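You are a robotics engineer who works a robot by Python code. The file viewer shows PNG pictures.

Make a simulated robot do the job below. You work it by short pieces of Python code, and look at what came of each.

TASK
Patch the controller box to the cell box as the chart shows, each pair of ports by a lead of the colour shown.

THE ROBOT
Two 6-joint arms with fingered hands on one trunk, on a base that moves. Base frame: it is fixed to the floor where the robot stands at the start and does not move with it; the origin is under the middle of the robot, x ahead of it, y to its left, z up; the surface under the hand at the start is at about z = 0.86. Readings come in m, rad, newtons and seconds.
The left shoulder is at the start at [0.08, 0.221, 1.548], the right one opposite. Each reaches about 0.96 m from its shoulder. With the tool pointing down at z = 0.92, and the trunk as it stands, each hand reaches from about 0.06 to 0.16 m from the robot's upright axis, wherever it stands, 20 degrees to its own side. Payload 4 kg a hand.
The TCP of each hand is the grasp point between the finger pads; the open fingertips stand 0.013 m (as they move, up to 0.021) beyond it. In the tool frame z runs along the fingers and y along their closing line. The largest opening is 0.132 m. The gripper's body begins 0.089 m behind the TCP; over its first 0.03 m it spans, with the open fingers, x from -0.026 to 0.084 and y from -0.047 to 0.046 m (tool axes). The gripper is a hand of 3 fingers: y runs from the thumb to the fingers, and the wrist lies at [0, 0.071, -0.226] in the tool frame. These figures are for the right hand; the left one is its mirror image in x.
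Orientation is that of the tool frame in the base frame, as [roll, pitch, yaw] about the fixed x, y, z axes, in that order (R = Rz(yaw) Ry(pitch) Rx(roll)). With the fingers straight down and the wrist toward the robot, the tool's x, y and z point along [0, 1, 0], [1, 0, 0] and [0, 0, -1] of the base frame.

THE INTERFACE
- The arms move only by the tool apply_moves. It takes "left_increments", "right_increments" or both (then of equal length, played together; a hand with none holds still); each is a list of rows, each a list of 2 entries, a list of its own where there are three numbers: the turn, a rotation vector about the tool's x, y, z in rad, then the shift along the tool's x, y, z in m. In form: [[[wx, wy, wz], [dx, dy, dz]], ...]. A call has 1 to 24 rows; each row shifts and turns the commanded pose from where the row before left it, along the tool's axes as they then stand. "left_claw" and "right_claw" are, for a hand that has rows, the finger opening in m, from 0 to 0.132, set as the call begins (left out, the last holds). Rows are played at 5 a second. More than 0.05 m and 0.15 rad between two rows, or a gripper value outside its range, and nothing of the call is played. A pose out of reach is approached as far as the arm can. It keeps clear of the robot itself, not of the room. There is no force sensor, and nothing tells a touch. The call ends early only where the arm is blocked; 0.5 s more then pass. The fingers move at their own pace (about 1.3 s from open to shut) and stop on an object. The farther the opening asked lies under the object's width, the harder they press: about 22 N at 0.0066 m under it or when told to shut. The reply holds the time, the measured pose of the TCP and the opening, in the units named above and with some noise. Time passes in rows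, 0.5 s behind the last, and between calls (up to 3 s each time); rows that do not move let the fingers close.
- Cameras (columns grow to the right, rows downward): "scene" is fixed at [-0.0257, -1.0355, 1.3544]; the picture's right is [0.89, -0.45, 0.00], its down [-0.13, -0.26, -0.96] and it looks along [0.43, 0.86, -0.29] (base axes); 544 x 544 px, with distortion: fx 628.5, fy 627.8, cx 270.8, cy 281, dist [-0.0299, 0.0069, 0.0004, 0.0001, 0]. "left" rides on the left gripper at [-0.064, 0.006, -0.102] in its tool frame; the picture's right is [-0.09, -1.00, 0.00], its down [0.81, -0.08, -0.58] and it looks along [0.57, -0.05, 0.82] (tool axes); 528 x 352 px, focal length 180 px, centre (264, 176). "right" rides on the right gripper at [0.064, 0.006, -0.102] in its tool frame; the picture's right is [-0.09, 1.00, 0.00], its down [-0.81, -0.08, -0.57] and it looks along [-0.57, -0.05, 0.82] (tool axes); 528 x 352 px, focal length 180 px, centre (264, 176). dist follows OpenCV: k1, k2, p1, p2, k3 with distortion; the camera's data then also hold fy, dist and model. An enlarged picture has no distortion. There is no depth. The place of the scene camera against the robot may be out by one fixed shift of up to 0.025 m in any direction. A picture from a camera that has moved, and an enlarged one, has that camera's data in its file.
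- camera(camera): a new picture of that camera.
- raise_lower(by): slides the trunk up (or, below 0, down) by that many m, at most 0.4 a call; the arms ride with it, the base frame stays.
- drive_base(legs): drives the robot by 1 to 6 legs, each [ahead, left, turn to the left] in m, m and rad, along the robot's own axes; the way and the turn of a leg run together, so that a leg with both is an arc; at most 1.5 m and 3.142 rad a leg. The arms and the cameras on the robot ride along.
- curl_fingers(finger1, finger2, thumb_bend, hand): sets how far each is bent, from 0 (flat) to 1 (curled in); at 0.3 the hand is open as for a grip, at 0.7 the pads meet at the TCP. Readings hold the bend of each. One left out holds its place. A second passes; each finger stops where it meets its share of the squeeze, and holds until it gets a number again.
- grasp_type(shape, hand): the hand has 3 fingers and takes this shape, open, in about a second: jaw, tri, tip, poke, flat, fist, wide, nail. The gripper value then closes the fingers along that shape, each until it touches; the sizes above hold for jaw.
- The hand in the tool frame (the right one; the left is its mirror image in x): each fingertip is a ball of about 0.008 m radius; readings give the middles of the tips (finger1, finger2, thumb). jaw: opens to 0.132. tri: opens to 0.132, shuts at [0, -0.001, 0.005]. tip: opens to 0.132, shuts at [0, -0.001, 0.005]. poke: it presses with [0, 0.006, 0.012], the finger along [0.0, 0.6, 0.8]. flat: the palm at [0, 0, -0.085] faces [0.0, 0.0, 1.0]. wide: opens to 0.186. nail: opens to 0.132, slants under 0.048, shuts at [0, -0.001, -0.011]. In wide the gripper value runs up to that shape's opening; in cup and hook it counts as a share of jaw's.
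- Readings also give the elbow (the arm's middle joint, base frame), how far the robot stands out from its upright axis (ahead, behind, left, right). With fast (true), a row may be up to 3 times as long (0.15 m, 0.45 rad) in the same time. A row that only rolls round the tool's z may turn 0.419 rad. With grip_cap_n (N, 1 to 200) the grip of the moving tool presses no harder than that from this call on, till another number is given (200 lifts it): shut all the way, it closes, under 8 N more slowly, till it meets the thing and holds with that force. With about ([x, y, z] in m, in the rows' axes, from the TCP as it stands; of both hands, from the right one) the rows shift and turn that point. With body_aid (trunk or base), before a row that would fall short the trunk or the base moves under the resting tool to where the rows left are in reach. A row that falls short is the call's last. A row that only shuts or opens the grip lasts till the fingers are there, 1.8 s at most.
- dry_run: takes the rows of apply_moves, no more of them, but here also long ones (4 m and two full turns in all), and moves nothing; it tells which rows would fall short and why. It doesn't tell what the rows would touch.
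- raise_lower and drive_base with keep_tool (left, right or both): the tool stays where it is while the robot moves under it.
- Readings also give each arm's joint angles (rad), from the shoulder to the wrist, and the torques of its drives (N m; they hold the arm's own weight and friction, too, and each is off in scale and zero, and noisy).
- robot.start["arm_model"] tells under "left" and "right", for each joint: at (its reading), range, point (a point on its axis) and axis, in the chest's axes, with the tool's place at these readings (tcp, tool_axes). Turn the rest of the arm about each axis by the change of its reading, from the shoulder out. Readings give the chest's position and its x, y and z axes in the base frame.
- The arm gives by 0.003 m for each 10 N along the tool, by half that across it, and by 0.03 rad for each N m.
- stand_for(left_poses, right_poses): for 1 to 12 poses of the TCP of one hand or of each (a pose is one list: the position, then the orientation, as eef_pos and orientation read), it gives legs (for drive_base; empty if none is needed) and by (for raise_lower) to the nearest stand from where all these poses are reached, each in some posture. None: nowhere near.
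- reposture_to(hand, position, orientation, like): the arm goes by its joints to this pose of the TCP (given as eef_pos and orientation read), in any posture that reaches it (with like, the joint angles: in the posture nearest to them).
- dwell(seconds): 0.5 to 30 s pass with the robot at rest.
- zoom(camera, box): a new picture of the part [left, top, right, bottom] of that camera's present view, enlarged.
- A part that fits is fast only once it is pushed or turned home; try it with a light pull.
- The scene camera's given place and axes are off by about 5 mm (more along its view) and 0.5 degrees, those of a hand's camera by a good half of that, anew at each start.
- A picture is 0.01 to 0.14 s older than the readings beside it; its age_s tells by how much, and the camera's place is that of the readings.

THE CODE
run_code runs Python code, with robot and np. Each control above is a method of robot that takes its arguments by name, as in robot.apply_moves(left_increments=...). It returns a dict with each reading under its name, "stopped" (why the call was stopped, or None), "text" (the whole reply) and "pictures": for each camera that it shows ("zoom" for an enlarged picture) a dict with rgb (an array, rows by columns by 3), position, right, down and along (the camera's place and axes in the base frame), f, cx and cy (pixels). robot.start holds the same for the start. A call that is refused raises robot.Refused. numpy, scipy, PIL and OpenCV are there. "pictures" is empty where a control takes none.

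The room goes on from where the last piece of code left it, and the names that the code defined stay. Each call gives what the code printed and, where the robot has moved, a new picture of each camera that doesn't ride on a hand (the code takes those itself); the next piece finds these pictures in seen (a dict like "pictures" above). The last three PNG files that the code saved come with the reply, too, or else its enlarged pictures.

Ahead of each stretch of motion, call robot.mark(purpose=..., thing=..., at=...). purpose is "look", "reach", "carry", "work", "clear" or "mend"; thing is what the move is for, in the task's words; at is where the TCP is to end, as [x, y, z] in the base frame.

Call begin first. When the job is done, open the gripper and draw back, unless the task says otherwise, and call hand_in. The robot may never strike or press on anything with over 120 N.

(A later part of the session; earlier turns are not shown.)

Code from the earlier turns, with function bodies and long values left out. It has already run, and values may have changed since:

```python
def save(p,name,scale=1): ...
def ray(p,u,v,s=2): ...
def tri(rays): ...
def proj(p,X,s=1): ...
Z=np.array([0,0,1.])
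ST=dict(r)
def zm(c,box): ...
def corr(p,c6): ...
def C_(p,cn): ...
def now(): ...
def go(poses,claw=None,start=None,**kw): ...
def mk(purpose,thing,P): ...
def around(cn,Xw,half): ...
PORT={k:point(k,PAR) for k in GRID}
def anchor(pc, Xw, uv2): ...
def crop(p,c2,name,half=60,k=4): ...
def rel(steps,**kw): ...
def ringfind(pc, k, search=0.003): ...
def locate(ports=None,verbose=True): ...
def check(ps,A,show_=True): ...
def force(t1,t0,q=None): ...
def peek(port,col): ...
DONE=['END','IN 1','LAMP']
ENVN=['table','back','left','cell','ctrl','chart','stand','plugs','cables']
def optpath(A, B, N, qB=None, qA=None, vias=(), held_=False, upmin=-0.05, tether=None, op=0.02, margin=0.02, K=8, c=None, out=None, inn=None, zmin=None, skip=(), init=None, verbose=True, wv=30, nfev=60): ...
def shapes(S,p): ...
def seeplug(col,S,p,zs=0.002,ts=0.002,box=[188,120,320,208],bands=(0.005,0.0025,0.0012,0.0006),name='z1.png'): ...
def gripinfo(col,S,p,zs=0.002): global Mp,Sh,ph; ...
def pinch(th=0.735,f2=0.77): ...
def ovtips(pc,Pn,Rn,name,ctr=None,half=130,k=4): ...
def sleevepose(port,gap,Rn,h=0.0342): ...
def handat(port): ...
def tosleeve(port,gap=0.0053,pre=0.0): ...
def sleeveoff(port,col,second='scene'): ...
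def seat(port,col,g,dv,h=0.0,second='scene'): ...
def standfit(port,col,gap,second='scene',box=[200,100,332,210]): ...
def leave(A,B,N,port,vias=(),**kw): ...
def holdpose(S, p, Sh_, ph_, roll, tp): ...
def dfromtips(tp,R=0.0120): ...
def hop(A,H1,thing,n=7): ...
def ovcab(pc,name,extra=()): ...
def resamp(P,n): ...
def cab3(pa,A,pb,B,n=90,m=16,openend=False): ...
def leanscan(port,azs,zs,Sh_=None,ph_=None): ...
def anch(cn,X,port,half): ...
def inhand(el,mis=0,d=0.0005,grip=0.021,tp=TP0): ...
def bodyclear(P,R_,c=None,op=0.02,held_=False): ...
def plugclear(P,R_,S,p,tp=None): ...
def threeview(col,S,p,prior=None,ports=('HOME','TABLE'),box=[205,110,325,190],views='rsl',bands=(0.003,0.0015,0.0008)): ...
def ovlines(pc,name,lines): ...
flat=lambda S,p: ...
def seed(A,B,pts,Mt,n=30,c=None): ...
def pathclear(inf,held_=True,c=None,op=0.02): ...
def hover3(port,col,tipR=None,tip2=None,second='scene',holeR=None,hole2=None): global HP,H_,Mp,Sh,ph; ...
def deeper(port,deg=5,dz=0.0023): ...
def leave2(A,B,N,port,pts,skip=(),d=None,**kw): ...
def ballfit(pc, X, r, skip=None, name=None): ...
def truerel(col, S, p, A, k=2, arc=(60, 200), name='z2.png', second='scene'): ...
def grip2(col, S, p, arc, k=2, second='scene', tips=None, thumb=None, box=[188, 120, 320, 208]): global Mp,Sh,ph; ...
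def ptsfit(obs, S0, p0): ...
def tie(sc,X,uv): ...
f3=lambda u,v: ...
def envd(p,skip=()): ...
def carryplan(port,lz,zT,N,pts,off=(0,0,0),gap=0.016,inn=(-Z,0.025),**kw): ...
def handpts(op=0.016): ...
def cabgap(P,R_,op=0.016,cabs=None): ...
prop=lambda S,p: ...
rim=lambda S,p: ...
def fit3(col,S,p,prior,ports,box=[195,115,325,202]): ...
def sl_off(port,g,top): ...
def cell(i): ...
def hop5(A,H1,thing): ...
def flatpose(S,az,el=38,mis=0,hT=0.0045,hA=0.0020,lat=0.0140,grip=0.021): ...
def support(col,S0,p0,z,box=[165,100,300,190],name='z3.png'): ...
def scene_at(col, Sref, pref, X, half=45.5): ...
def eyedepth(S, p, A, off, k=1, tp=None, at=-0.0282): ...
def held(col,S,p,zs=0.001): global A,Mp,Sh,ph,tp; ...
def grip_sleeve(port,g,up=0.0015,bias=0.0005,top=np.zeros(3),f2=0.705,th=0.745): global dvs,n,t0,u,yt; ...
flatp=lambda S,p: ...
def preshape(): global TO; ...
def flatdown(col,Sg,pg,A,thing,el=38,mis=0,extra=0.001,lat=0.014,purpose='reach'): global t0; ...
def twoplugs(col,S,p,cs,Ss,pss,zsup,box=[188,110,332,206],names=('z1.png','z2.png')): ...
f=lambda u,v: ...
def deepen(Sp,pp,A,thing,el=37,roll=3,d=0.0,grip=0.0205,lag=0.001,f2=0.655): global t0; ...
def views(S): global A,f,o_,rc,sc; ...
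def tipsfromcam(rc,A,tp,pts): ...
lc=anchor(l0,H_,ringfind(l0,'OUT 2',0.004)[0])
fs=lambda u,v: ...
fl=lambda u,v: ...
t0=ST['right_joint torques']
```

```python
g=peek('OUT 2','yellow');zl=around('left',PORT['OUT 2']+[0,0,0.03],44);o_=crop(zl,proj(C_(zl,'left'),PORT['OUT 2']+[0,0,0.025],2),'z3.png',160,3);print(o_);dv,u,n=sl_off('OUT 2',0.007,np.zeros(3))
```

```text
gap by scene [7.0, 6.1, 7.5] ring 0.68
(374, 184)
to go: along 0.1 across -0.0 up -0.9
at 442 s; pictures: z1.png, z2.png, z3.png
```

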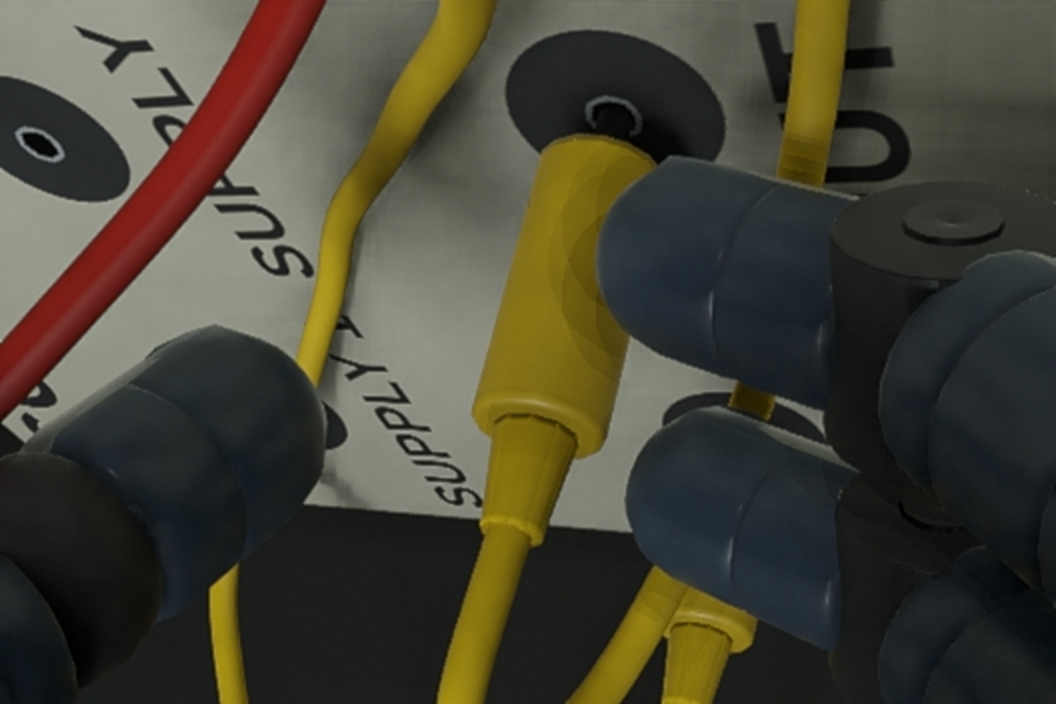

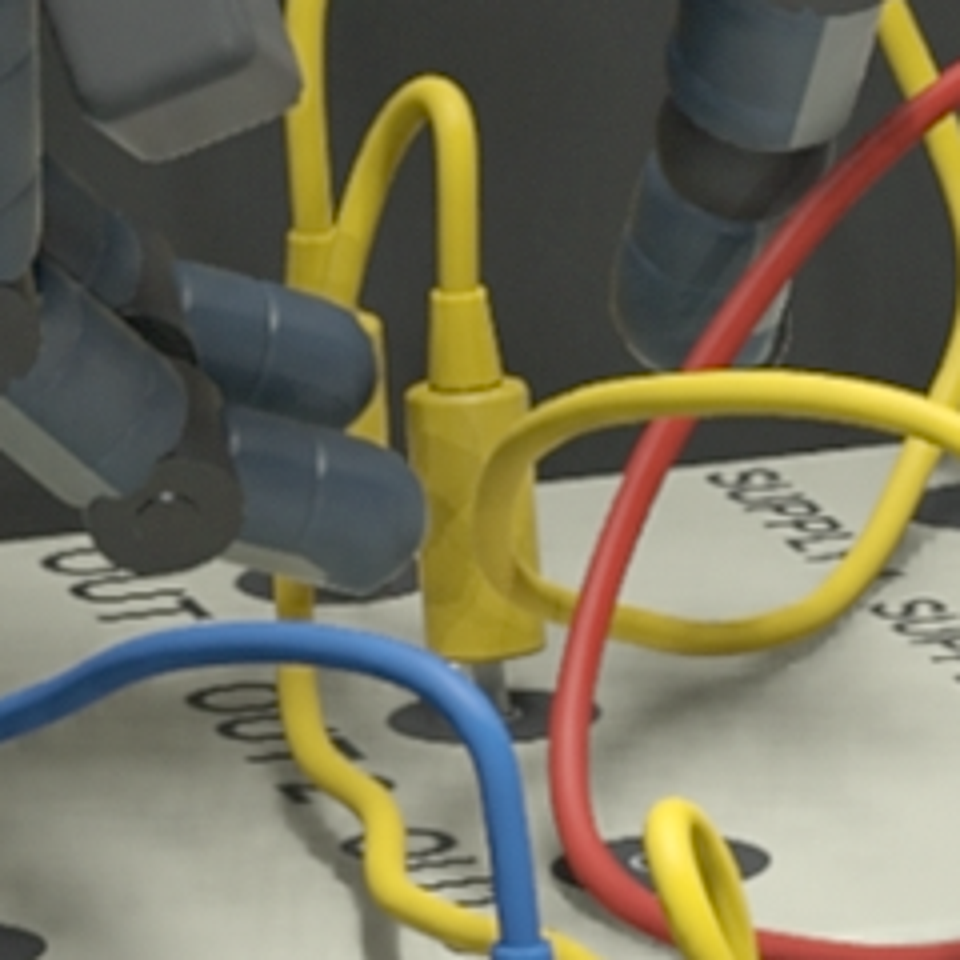

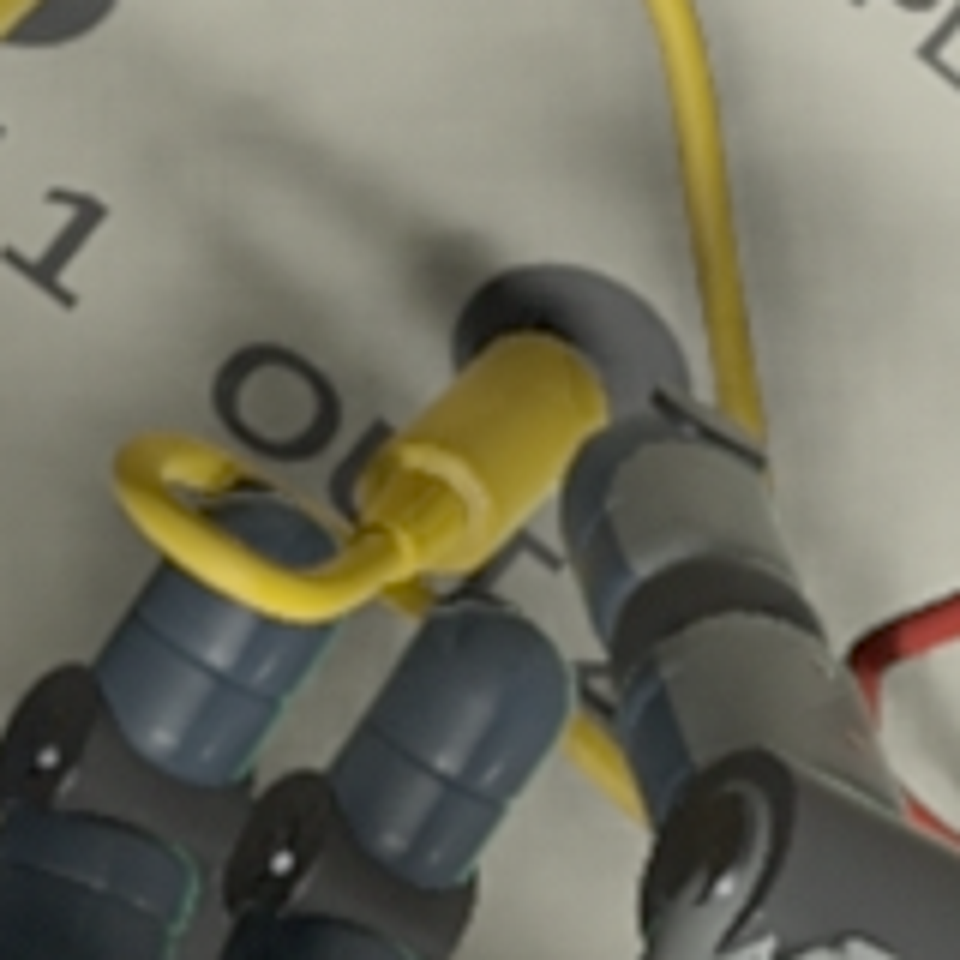

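```python
def sleevetop(port,uvR,uvL):
    H=PORT[port];c6,zw=locate(verbose=False);z_=zm('right',[200,110,332,198]);r0=corr(C_(z_,'right'),c6);rc=anchor(r0,H,ringfind(r0,port,0.003)[0])
    l0=C_(around('left',H+[0,0,0.03],44),'left');f_=ringfind(l0,port,0.004);print('left ring',f_[1]);lcc=anchor(l0,H,f_[0]) if f_[1]>0.5 else dict(l0,position=lc['position'])
    X,er=tri([ray(rc,*uvR),ray(lcc,*uvL)]);print('sleeve end',(X-H)*1e3,'miss %.1f'%(er[0]*1e3));return (X-H)*[1,1,0]
top=sleevetop('OUT 2',(511,527),fl(392,553));print(top@u*1e3,top@n*1e3)
print('upright would be',(proj(lc,PORT['OUT 2']+[0,0,0.045],2)-[374,184])*3)
```

```text
left ring 0.6111111111111112
sleeve end [-0.5253  3.2494 44.1137] miss 0.3
2.707103672599873 1.872487919420496
upright would be [420.3618 576.838 ]
at 442 s; pictures: 1886_zoom.png, 1887_zoom.png, 1889_zoom.png
```

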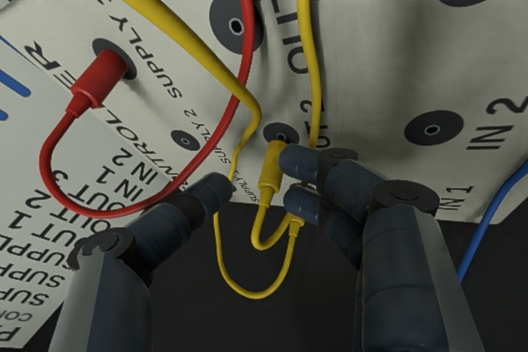

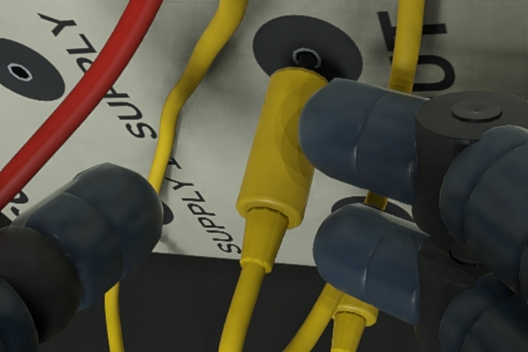

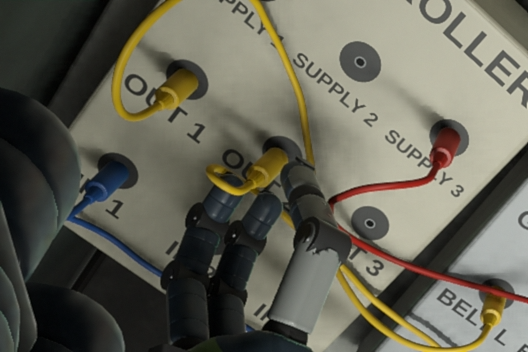

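```python
mk('work','press yellow plug home in OUT 2',now()[0]-[0,0,0.006]);grip_sleeve('OUT 2',0.0065,up=0.003,bias=0.0,top=n*0.0014)
```

```text
to go: along 0.1 across 1.4 up 1.6
t 442.2 None moved [0.9643 1.5779 2.568 ] asked [0.9384 0.9905 1.6124] [[0.0115, 0.02, 0.0047], [-0.0118, 0.0197, 0.0056], [0.0003, -0.0211, 0.0036]] [0.63, 0.62, 0.62] [1.72, 11.98, -1.25, 7.66, -0.57, 0.33, 0.11]
to go: along 0.1 across 0.3 up 0.4
[[0.0115, 0.02, 0.0047], [-0.0129, 0.0104, 0.0062], [0.0001, -0.0021, 0.0015]] [0.63, 0.69, 0.75] tip distance 18.6 [ 1.1143 -1.2799 -1.0492]
at 444 s; pictures: scene, 1896_zoom.png, 1897_zoom.png, 1898_zoom.png
```

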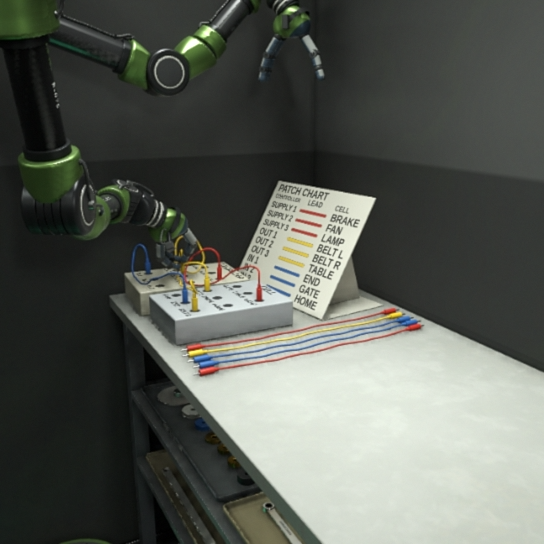

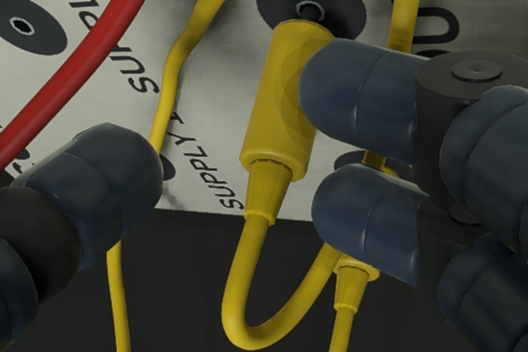

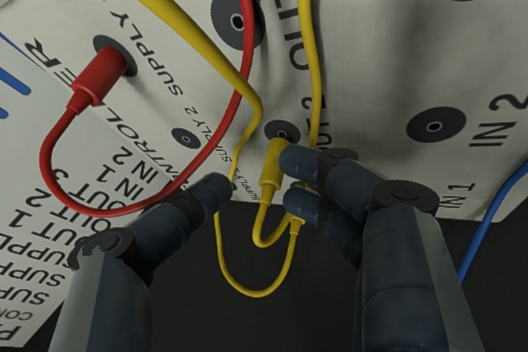

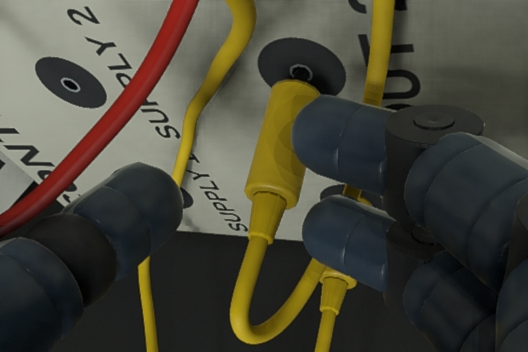

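```python
g=peek('OUT 2','yellow');dv,u,n=sl_off('OUT 2',0.0065,np.zeros(3));zl=around('left',PORT['OUT 2']+[0,0,0.03],44);o_=crop(zl,proj(C_(zl,'left'),PORT['OUT 2']+[0,0,0.025],2),'z3.png',160,3)
```

```text
gap by scene [6.9, 6.1, -0.1] ring 0.67
to go: along -0.7 across -1.5 up -3.2
at 444 s; pictures: z1.png, z2.png, z3.png
```

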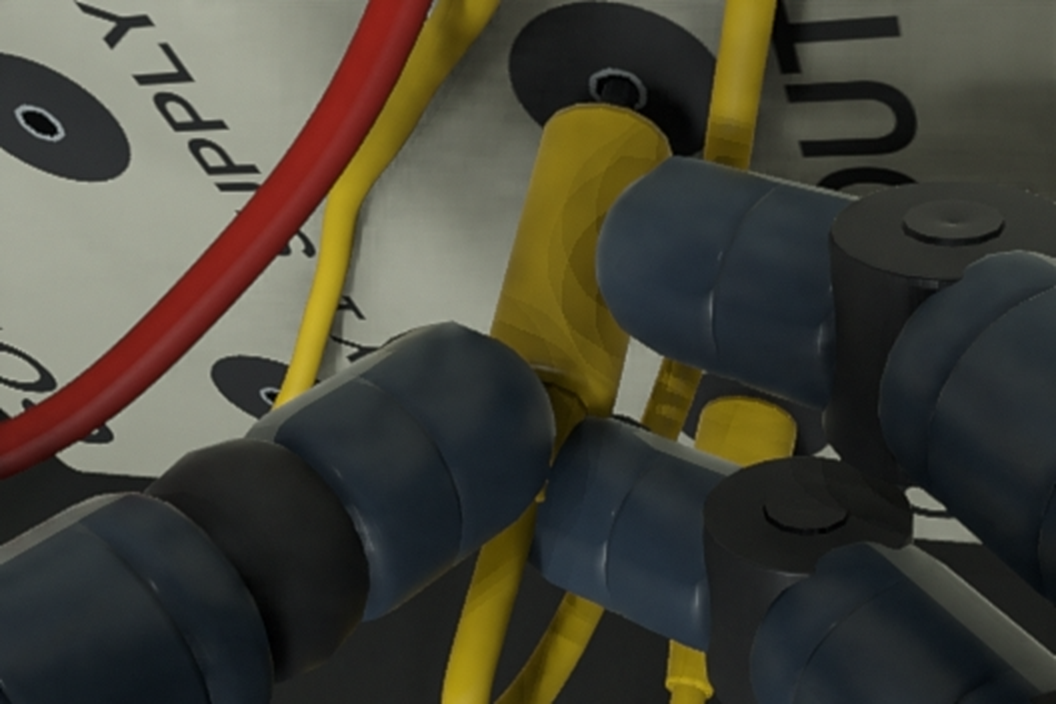

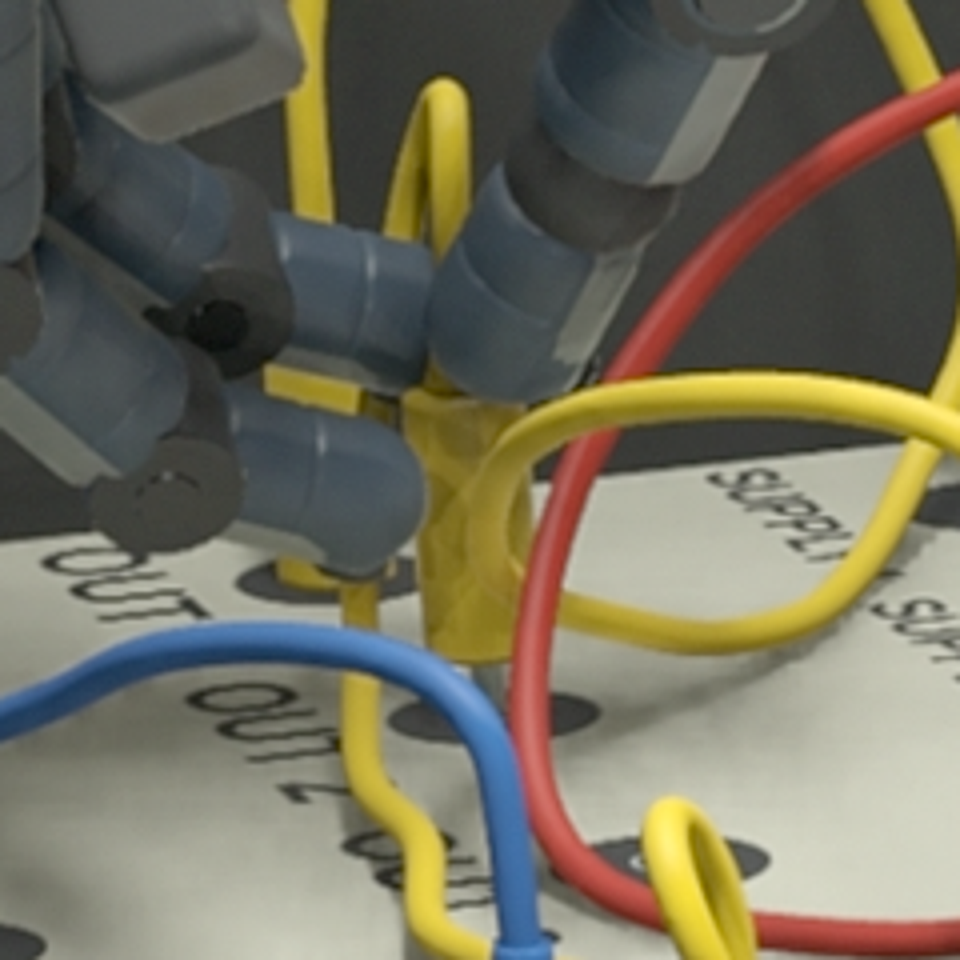

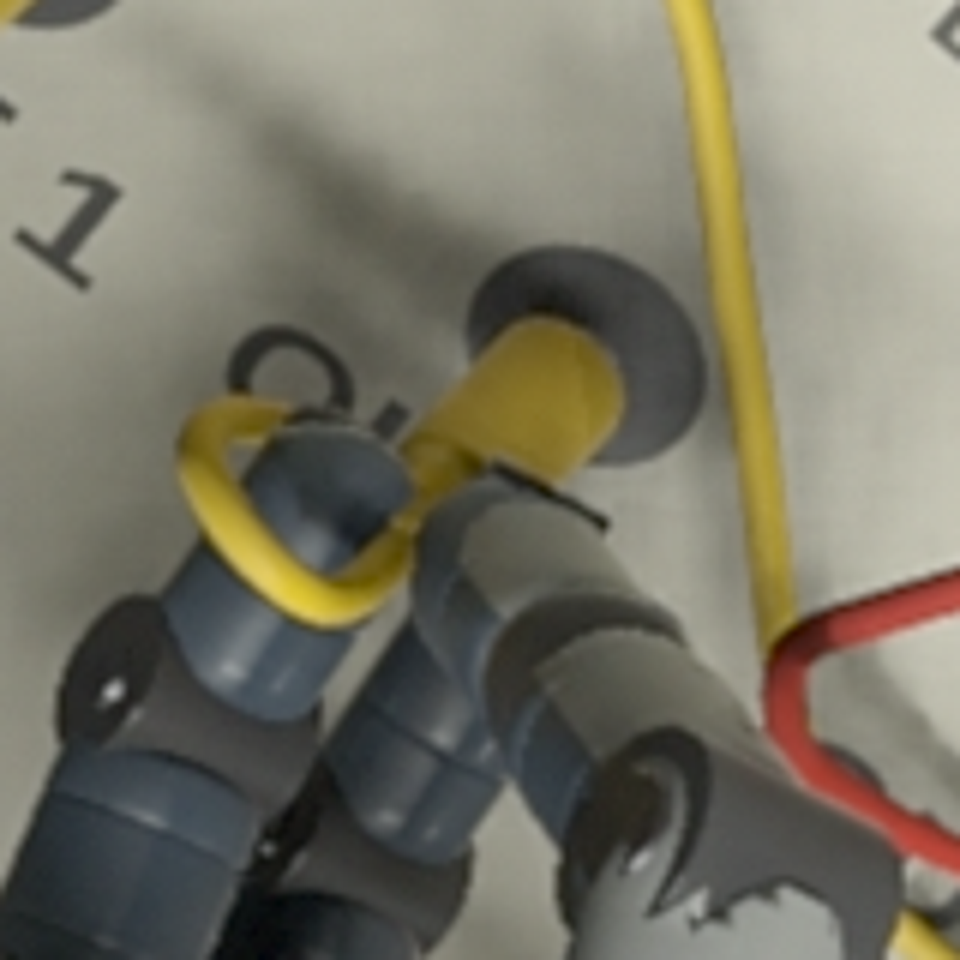

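```python
lat=-u*0.0012-n*0.0013;rel([lat*0.7-Z*0.003,lat*0.3-Z*0.004,-Z*0.004,-Z*0.0035]);print('force',force(ST['right_joint torques'],t0))
```

```text
t 445.0 None moved [ 2.4259 -1.4281 -7.47  ] asked [ -0.1065  -1.766  -14.5   ] [[0.0115, 0.02, 0.0047], [-0.0119, 0.0059, 0.0046], [0.0, -0.0066, 0.0033]] [0.63, 0.71, 0.71] [3.27, 4.76, -1.16, 2.85, -0.2, -0.98, -0.63]
force [ 0.372  -4.1405 -8.224 ]
at 445 s; pictures: scene, 1910_zoom.png, 1912_zoom.png
```

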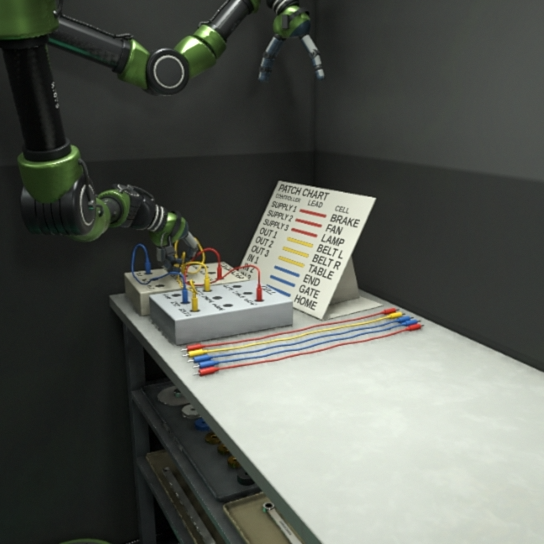

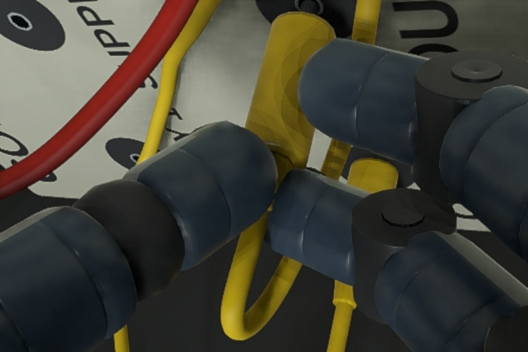

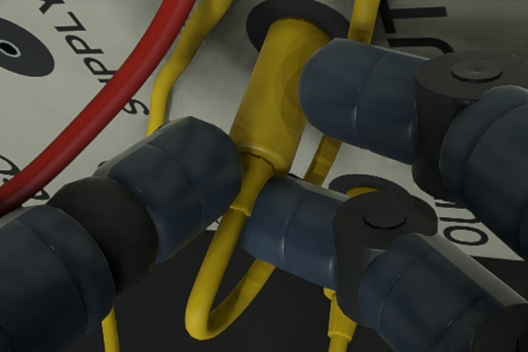

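```python
g=peek('OUT 2','yellow')
```

```text
gap by scene [6.1, 2.9, -0.1] ring 0.64
at 445 s; pictures: z1.png, z2.png
```

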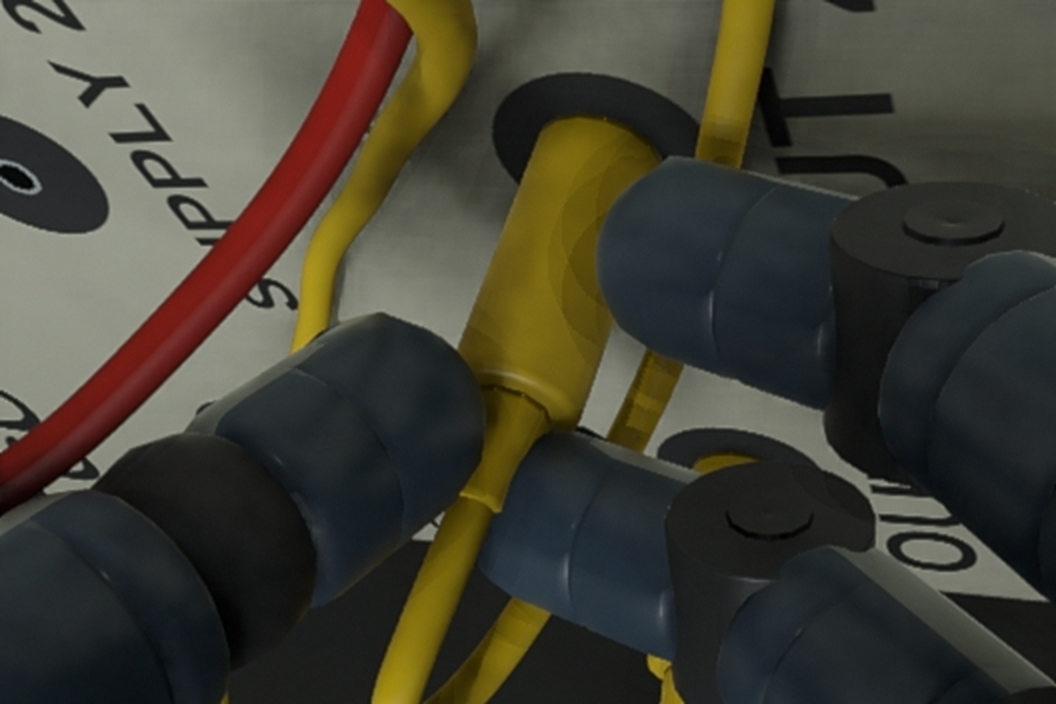

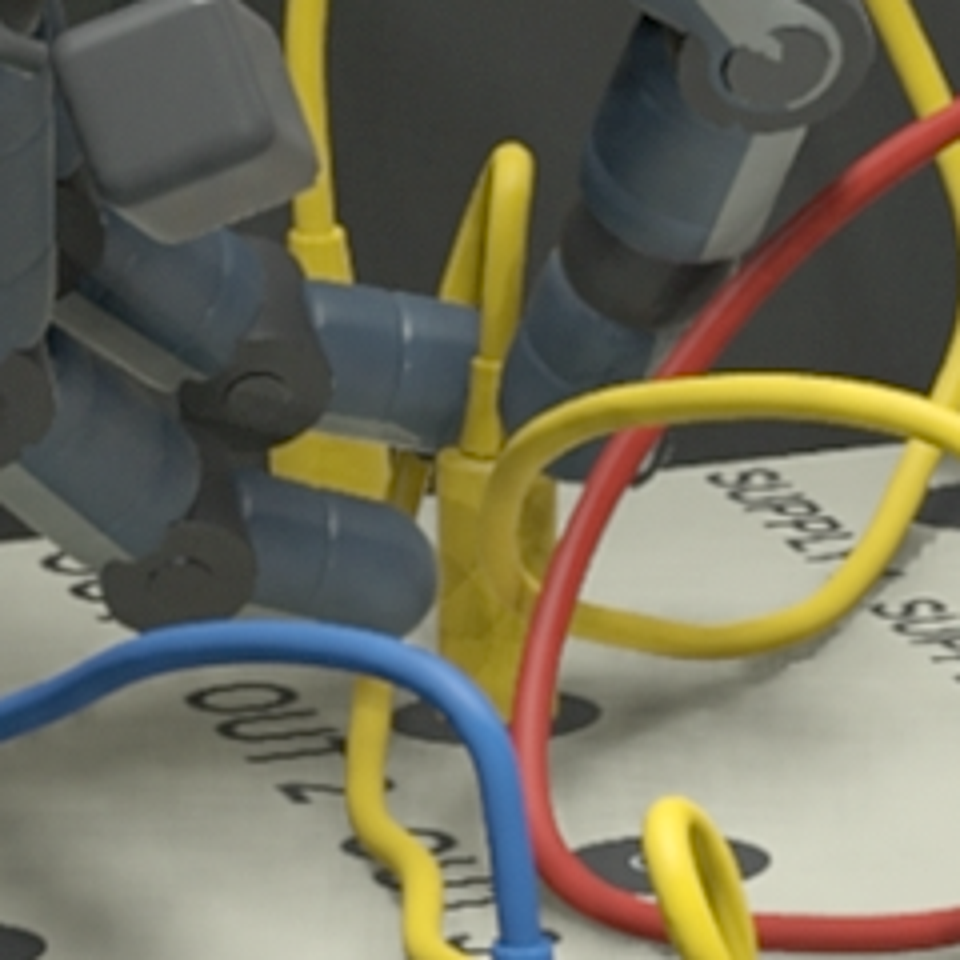

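```python
mk('work','light pull on yellow plug in OUT 2',now()[0]+[0,0,0.003]);rel([Z*0.004,Z*0.004,Z*0.0035]);print('force',force(ST['right_joint torques'],t0))
```

```text
t 447.1 None moved [-1.8079 -2.5017  4.902 ] asked [ 0.   0.  11.5] [[0.0115, 0.02, 0.0047], [-0.0118, 0.0104, 0.0071], [0.0002, -0.002, 0.0001]] [0.63, 0.68, 0.76] [1.48, 11.37, -1.19, 8.57, -0.79, 0.41, 0.15]
force [-1.3594 -0.9632  2.2463]
at 447 s; pictures: scene, 1919_zoom.png, 1920_zoom.png, 1922_zoom.png
```

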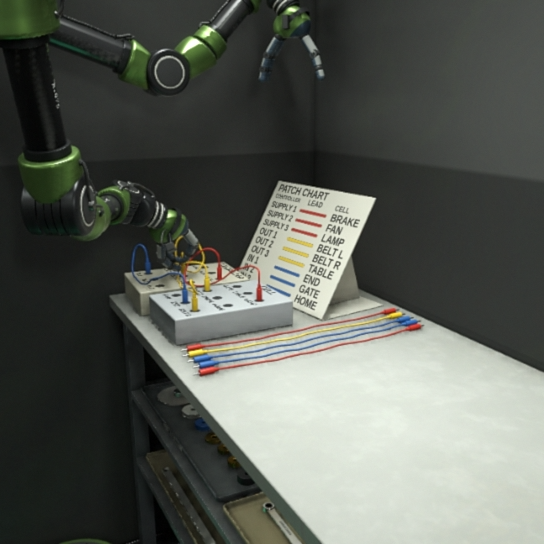

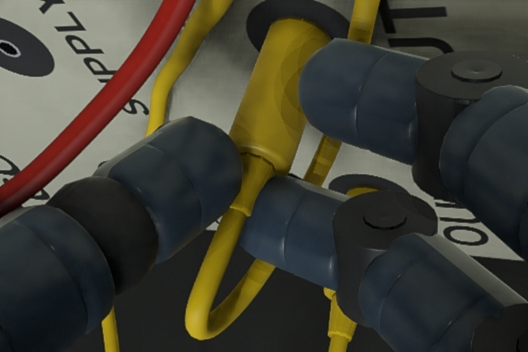

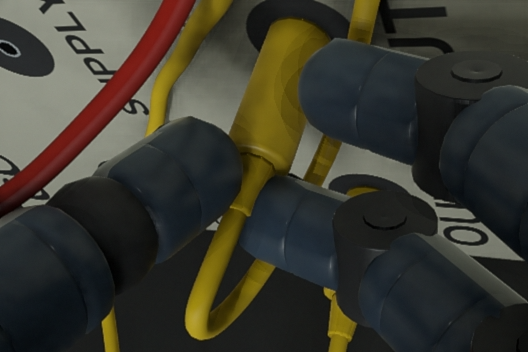

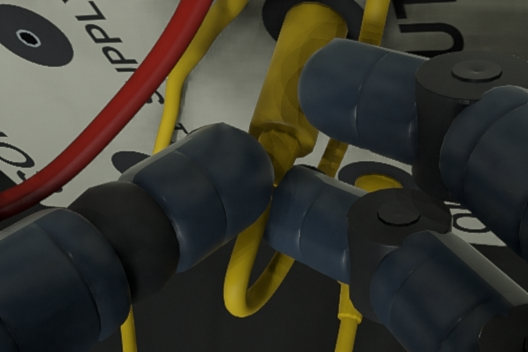

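```python
g=peek('OUT 2','yellow');zs_=around('scene',np.array([0.83,0.0,0.865]),45.5);scf=C_(zs_,'scene');save(zs_,'z3.png',2)
```

```text
gap by scene [6.2, 3.1, -0.2] ring 0.65
at 447 s; pictures: z1.png, z2.png, z3.png
```

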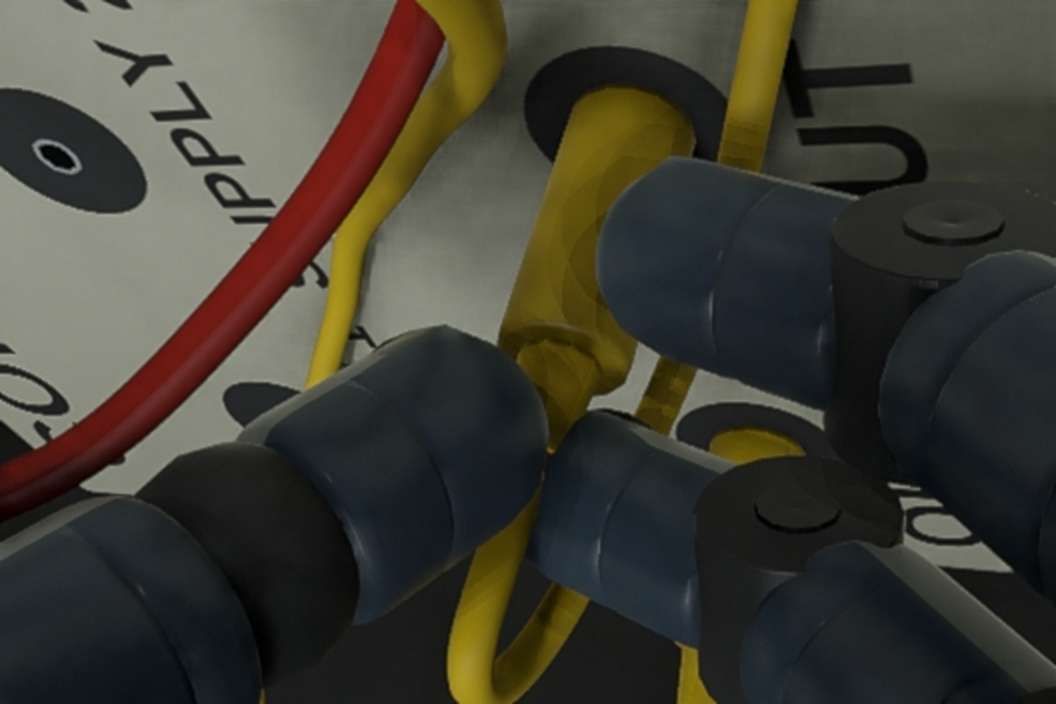

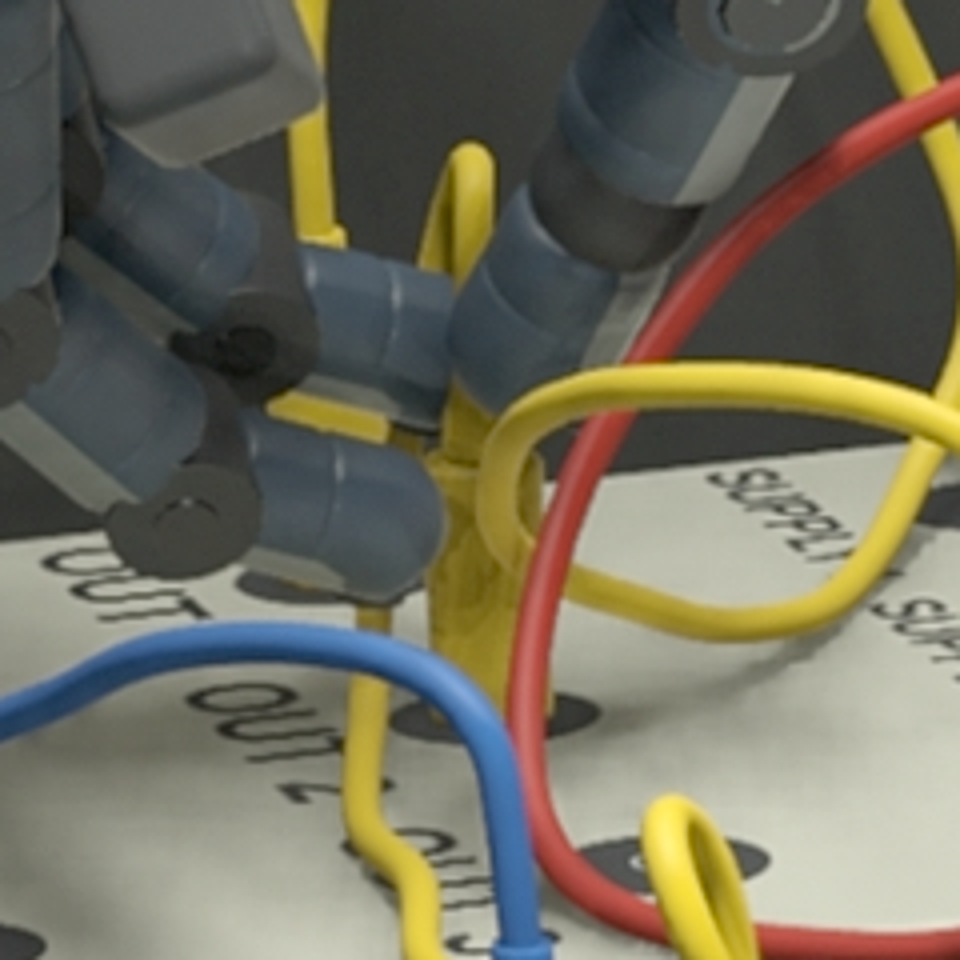

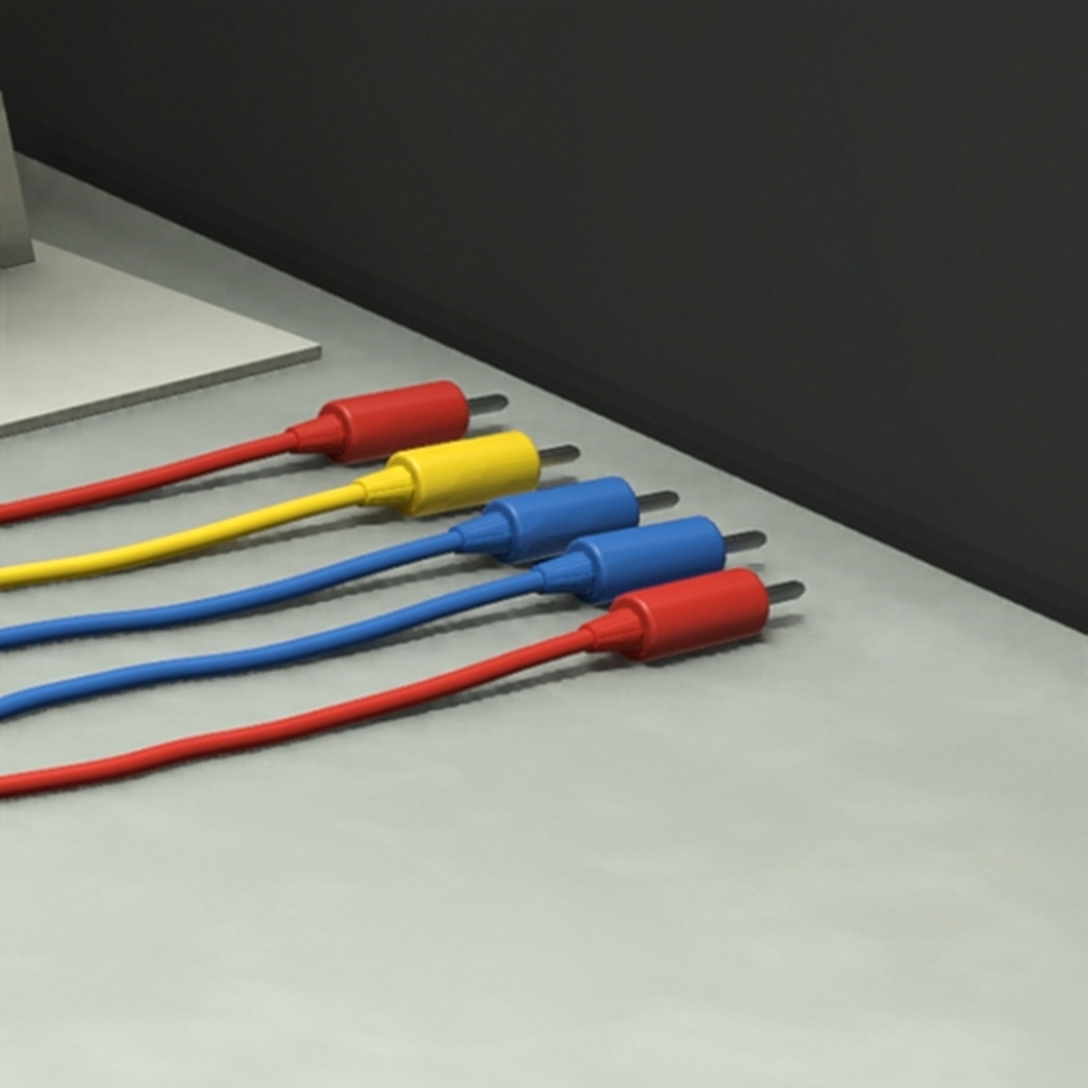

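```python
import inspect
if 'OUT 2' not in DONE: DONE.append('OUT 2')
print(DONE)
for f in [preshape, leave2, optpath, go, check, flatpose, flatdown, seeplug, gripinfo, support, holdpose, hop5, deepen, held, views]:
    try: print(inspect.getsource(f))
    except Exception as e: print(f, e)
```

```text
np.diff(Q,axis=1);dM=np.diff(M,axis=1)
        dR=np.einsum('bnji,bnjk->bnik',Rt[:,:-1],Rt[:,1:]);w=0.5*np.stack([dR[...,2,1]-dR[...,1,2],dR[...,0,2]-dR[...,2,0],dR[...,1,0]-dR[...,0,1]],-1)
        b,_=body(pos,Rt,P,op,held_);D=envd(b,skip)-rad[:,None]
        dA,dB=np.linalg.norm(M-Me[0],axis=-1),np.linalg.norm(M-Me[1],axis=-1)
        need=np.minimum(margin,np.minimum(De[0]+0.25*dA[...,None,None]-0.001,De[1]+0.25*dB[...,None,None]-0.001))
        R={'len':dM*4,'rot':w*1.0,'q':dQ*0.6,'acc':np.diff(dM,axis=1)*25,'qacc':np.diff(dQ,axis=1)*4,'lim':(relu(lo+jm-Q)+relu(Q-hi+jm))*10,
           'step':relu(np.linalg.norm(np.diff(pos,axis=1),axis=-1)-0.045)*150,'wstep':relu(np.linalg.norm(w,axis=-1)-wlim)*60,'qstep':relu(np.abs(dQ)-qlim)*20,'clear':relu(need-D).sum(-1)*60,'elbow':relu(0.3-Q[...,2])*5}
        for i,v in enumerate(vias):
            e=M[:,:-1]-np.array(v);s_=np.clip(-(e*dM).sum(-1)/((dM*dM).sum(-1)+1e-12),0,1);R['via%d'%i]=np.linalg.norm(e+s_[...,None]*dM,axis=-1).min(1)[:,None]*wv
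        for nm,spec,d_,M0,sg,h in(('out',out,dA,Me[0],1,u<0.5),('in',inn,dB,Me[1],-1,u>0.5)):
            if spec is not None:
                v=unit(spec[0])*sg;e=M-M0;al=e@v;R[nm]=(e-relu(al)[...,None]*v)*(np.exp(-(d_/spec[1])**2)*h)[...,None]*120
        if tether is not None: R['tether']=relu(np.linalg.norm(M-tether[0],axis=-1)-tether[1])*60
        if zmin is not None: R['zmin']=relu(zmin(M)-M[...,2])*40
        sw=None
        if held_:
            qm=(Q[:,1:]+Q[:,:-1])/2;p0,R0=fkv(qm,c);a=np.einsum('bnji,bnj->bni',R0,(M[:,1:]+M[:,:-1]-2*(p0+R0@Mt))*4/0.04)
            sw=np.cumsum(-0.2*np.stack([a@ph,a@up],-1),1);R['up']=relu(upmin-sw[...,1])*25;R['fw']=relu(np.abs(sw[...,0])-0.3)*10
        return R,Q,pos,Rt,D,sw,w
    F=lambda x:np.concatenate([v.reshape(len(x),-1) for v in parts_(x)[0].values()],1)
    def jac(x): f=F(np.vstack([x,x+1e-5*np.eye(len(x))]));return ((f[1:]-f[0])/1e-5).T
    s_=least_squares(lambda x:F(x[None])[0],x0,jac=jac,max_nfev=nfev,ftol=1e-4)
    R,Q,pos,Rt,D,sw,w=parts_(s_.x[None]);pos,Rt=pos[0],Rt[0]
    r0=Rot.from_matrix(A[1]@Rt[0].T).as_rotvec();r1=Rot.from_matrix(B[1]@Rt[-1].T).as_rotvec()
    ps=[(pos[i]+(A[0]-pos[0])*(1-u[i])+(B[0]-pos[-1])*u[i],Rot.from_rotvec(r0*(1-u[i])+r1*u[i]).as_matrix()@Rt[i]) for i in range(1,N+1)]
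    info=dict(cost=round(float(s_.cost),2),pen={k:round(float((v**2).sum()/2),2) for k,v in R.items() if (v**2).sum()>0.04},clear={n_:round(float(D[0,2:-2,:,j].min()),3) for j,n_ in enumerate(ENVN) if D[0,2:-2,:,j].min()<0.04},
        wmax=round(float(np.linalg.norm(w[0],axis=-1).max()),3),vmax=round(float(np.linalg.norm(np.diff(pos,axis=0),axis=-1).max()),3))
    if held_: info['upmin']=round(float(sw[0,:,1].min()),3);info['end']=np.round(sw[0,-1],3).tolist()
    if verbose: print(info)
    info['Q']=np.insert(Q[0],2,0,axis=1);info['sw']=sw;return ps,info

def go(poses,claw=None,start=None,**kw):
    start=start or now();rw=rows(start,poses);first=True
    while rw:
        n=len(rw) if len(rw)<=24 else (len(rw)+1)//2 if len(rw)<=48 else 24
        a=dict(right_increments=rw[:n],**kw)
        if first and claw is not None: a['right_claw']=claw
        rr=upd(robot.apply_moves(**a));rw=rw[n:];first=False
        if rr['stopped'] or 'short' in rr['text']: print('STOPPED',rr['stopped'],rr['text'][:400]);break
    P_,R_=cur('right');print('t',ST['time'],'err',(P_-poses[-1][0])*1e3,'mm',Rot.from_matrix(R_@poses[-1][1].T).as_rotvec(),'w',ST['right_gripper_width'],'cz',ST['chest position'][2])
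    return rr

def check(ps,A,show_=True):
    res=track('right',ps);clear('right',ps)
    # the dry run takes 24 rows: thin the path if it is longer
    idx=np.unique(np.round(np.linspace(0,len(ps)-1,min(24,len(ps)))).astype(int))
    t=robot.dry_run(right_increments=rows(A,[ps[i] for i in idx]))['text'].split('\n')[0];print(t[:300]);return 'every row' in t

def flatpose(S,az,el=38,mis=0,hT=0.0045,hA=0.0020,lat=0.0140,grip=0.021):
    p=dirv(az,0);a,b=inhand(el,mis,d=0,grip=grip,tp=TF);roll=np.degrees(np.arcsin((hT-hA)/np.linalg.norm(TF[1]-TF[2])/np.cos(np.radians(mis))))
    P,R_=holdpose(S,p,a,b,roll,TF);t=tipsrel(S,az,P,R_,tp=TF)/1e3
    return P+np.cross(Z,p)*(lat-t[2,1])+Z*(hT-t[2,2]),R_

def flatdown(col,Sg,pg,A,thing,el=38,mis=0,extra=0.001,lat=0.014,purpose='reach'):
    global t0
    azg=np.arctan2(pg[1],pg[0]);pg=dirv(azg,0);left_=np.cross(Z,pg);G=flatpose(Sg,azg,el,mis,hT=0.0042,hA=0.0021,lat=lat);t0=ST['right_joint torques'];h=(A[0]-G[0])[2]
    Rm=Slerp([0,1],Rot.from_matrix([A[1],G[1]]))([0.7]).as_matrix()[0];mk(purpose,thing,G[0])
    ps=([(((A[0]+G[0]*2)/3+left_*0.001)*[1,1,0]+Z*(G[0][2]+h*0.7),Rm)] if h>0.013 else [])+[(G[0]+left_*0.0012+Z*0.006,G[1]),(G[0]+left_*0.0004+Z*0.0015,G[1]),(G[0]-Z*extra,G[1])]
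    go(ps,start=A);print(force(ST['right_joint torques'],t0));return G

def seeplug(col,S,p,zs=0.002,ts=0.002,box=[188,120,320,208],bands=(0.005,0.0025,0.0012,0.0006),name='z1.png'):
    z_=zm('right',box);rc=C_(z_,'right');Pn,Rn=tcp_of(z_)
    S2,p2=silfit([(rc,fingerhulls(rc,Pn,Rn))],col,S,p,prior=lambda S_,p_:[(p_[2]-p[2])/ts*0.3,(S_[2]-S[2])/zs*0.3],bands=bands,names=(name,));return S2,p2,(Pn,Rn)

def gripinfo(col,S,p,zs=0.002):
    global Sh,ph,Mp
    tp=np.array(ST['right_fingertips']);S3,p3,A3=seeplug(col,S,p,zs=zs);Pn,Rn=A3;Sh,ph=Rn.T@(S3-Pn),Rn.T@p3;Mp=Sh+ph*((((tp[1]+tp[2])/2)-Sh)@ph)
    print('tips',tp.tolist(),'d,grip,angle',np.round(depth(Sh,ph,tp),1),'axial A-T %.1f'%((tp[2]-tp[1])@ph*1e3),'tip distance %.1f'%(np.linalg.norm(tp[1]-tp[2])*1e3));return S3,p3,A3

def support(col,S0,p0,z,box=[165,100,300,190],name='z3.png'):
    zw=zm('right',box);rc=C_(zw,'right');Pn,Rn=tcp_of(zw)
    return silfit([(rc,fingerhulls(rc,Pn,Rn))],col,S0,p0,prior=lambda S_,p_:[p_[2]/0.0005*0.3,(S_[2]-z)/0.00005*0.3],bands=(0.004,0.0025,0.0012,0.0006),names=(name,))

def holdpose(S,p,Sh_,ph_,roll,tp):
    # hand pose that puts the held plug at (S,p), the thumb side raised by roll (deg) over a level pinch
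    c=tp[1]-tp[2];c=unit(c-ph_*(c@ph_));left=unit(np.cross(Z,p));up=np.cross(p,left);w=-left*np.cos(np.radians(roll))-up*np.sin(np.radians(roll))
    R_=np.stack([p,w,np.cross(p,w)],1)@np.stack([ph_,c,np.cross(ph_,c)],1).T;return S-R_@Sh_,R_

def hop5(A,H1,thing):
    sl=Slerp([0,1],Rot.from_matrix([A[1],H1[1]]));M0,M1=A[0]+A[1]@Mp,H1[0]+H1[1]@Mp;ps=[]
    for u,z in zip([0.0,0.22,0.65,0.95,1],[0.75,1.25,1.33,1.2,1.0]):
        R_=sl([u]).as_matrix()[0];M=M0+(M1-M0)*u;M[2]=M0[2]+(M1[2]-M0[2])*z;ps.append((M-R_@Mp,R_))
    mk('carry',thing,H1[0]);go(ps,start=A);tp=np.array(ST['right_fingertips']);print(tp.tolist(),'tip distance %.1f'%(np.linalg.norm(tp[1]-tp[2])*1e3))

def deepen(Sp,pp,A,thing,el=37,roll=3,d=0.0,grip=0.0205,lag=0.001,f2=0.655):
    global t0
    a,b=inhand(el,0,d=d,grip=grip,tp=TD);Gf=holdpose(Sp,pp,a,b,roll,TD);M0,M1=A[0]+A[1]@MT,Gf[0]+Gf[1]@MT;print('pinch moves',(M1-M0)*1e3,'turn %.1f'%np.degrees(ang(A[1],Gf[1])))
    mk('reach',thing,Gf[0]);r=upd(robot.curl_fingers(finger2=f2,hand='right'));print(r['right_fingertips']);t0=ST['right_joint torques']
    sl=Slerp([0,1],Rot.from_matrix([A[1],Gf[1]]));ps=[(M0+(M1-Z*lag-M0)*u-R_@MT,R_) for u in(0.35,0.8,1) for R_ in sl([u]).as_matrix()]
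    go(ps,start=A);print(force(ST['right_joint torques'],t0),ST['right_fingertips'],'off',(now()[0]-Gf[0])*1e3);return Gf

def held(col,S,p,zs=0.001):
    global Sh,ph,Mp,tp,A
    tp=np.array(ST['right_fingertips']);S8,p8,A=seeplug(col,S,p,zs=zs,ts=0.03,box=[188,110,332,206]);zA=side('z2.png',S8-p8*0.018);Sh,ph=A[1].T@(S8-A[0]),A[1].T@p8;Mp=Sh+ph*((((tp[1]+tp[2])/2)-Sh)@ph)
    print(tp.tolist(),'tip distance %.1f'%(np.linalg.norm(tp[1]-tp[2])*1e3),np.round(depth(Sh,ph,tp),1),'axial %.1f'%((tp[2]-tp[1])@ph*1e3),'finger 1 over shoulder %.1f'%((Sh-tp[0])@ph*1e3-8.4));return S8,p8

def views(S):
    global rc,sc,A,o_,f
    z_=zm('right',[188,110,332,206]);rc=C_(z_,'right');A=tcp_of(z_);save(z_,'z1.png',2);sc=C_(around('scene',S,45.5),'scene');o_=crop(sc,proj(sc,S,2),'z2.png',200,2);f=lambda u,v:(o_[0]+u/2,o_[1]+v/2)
at 447 s; pictures: none, as the robot has not moved
```

```python
import linecache
ks=[k for k in linecache.cache if k.startswith('<')]
print(len(ks),ks[-5:])
print(ENVN)
save(robot.camera(camera='scene')['pictures']['scene'],'z1.png',2)
save(robot.camera(camera='left')['pictures']['left'],'z2.png',2)
save(robot.camera(camera='right')['pictures']['right'],'z3.png',2)
```

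```text
0 []
['table', 'back', 'left', 'cell', 'ctrl', 'chart', 'stand', 'plugs', 'cables', 'larm']
at 447 s; pictures: z1.png, z2.png, z3.png
```

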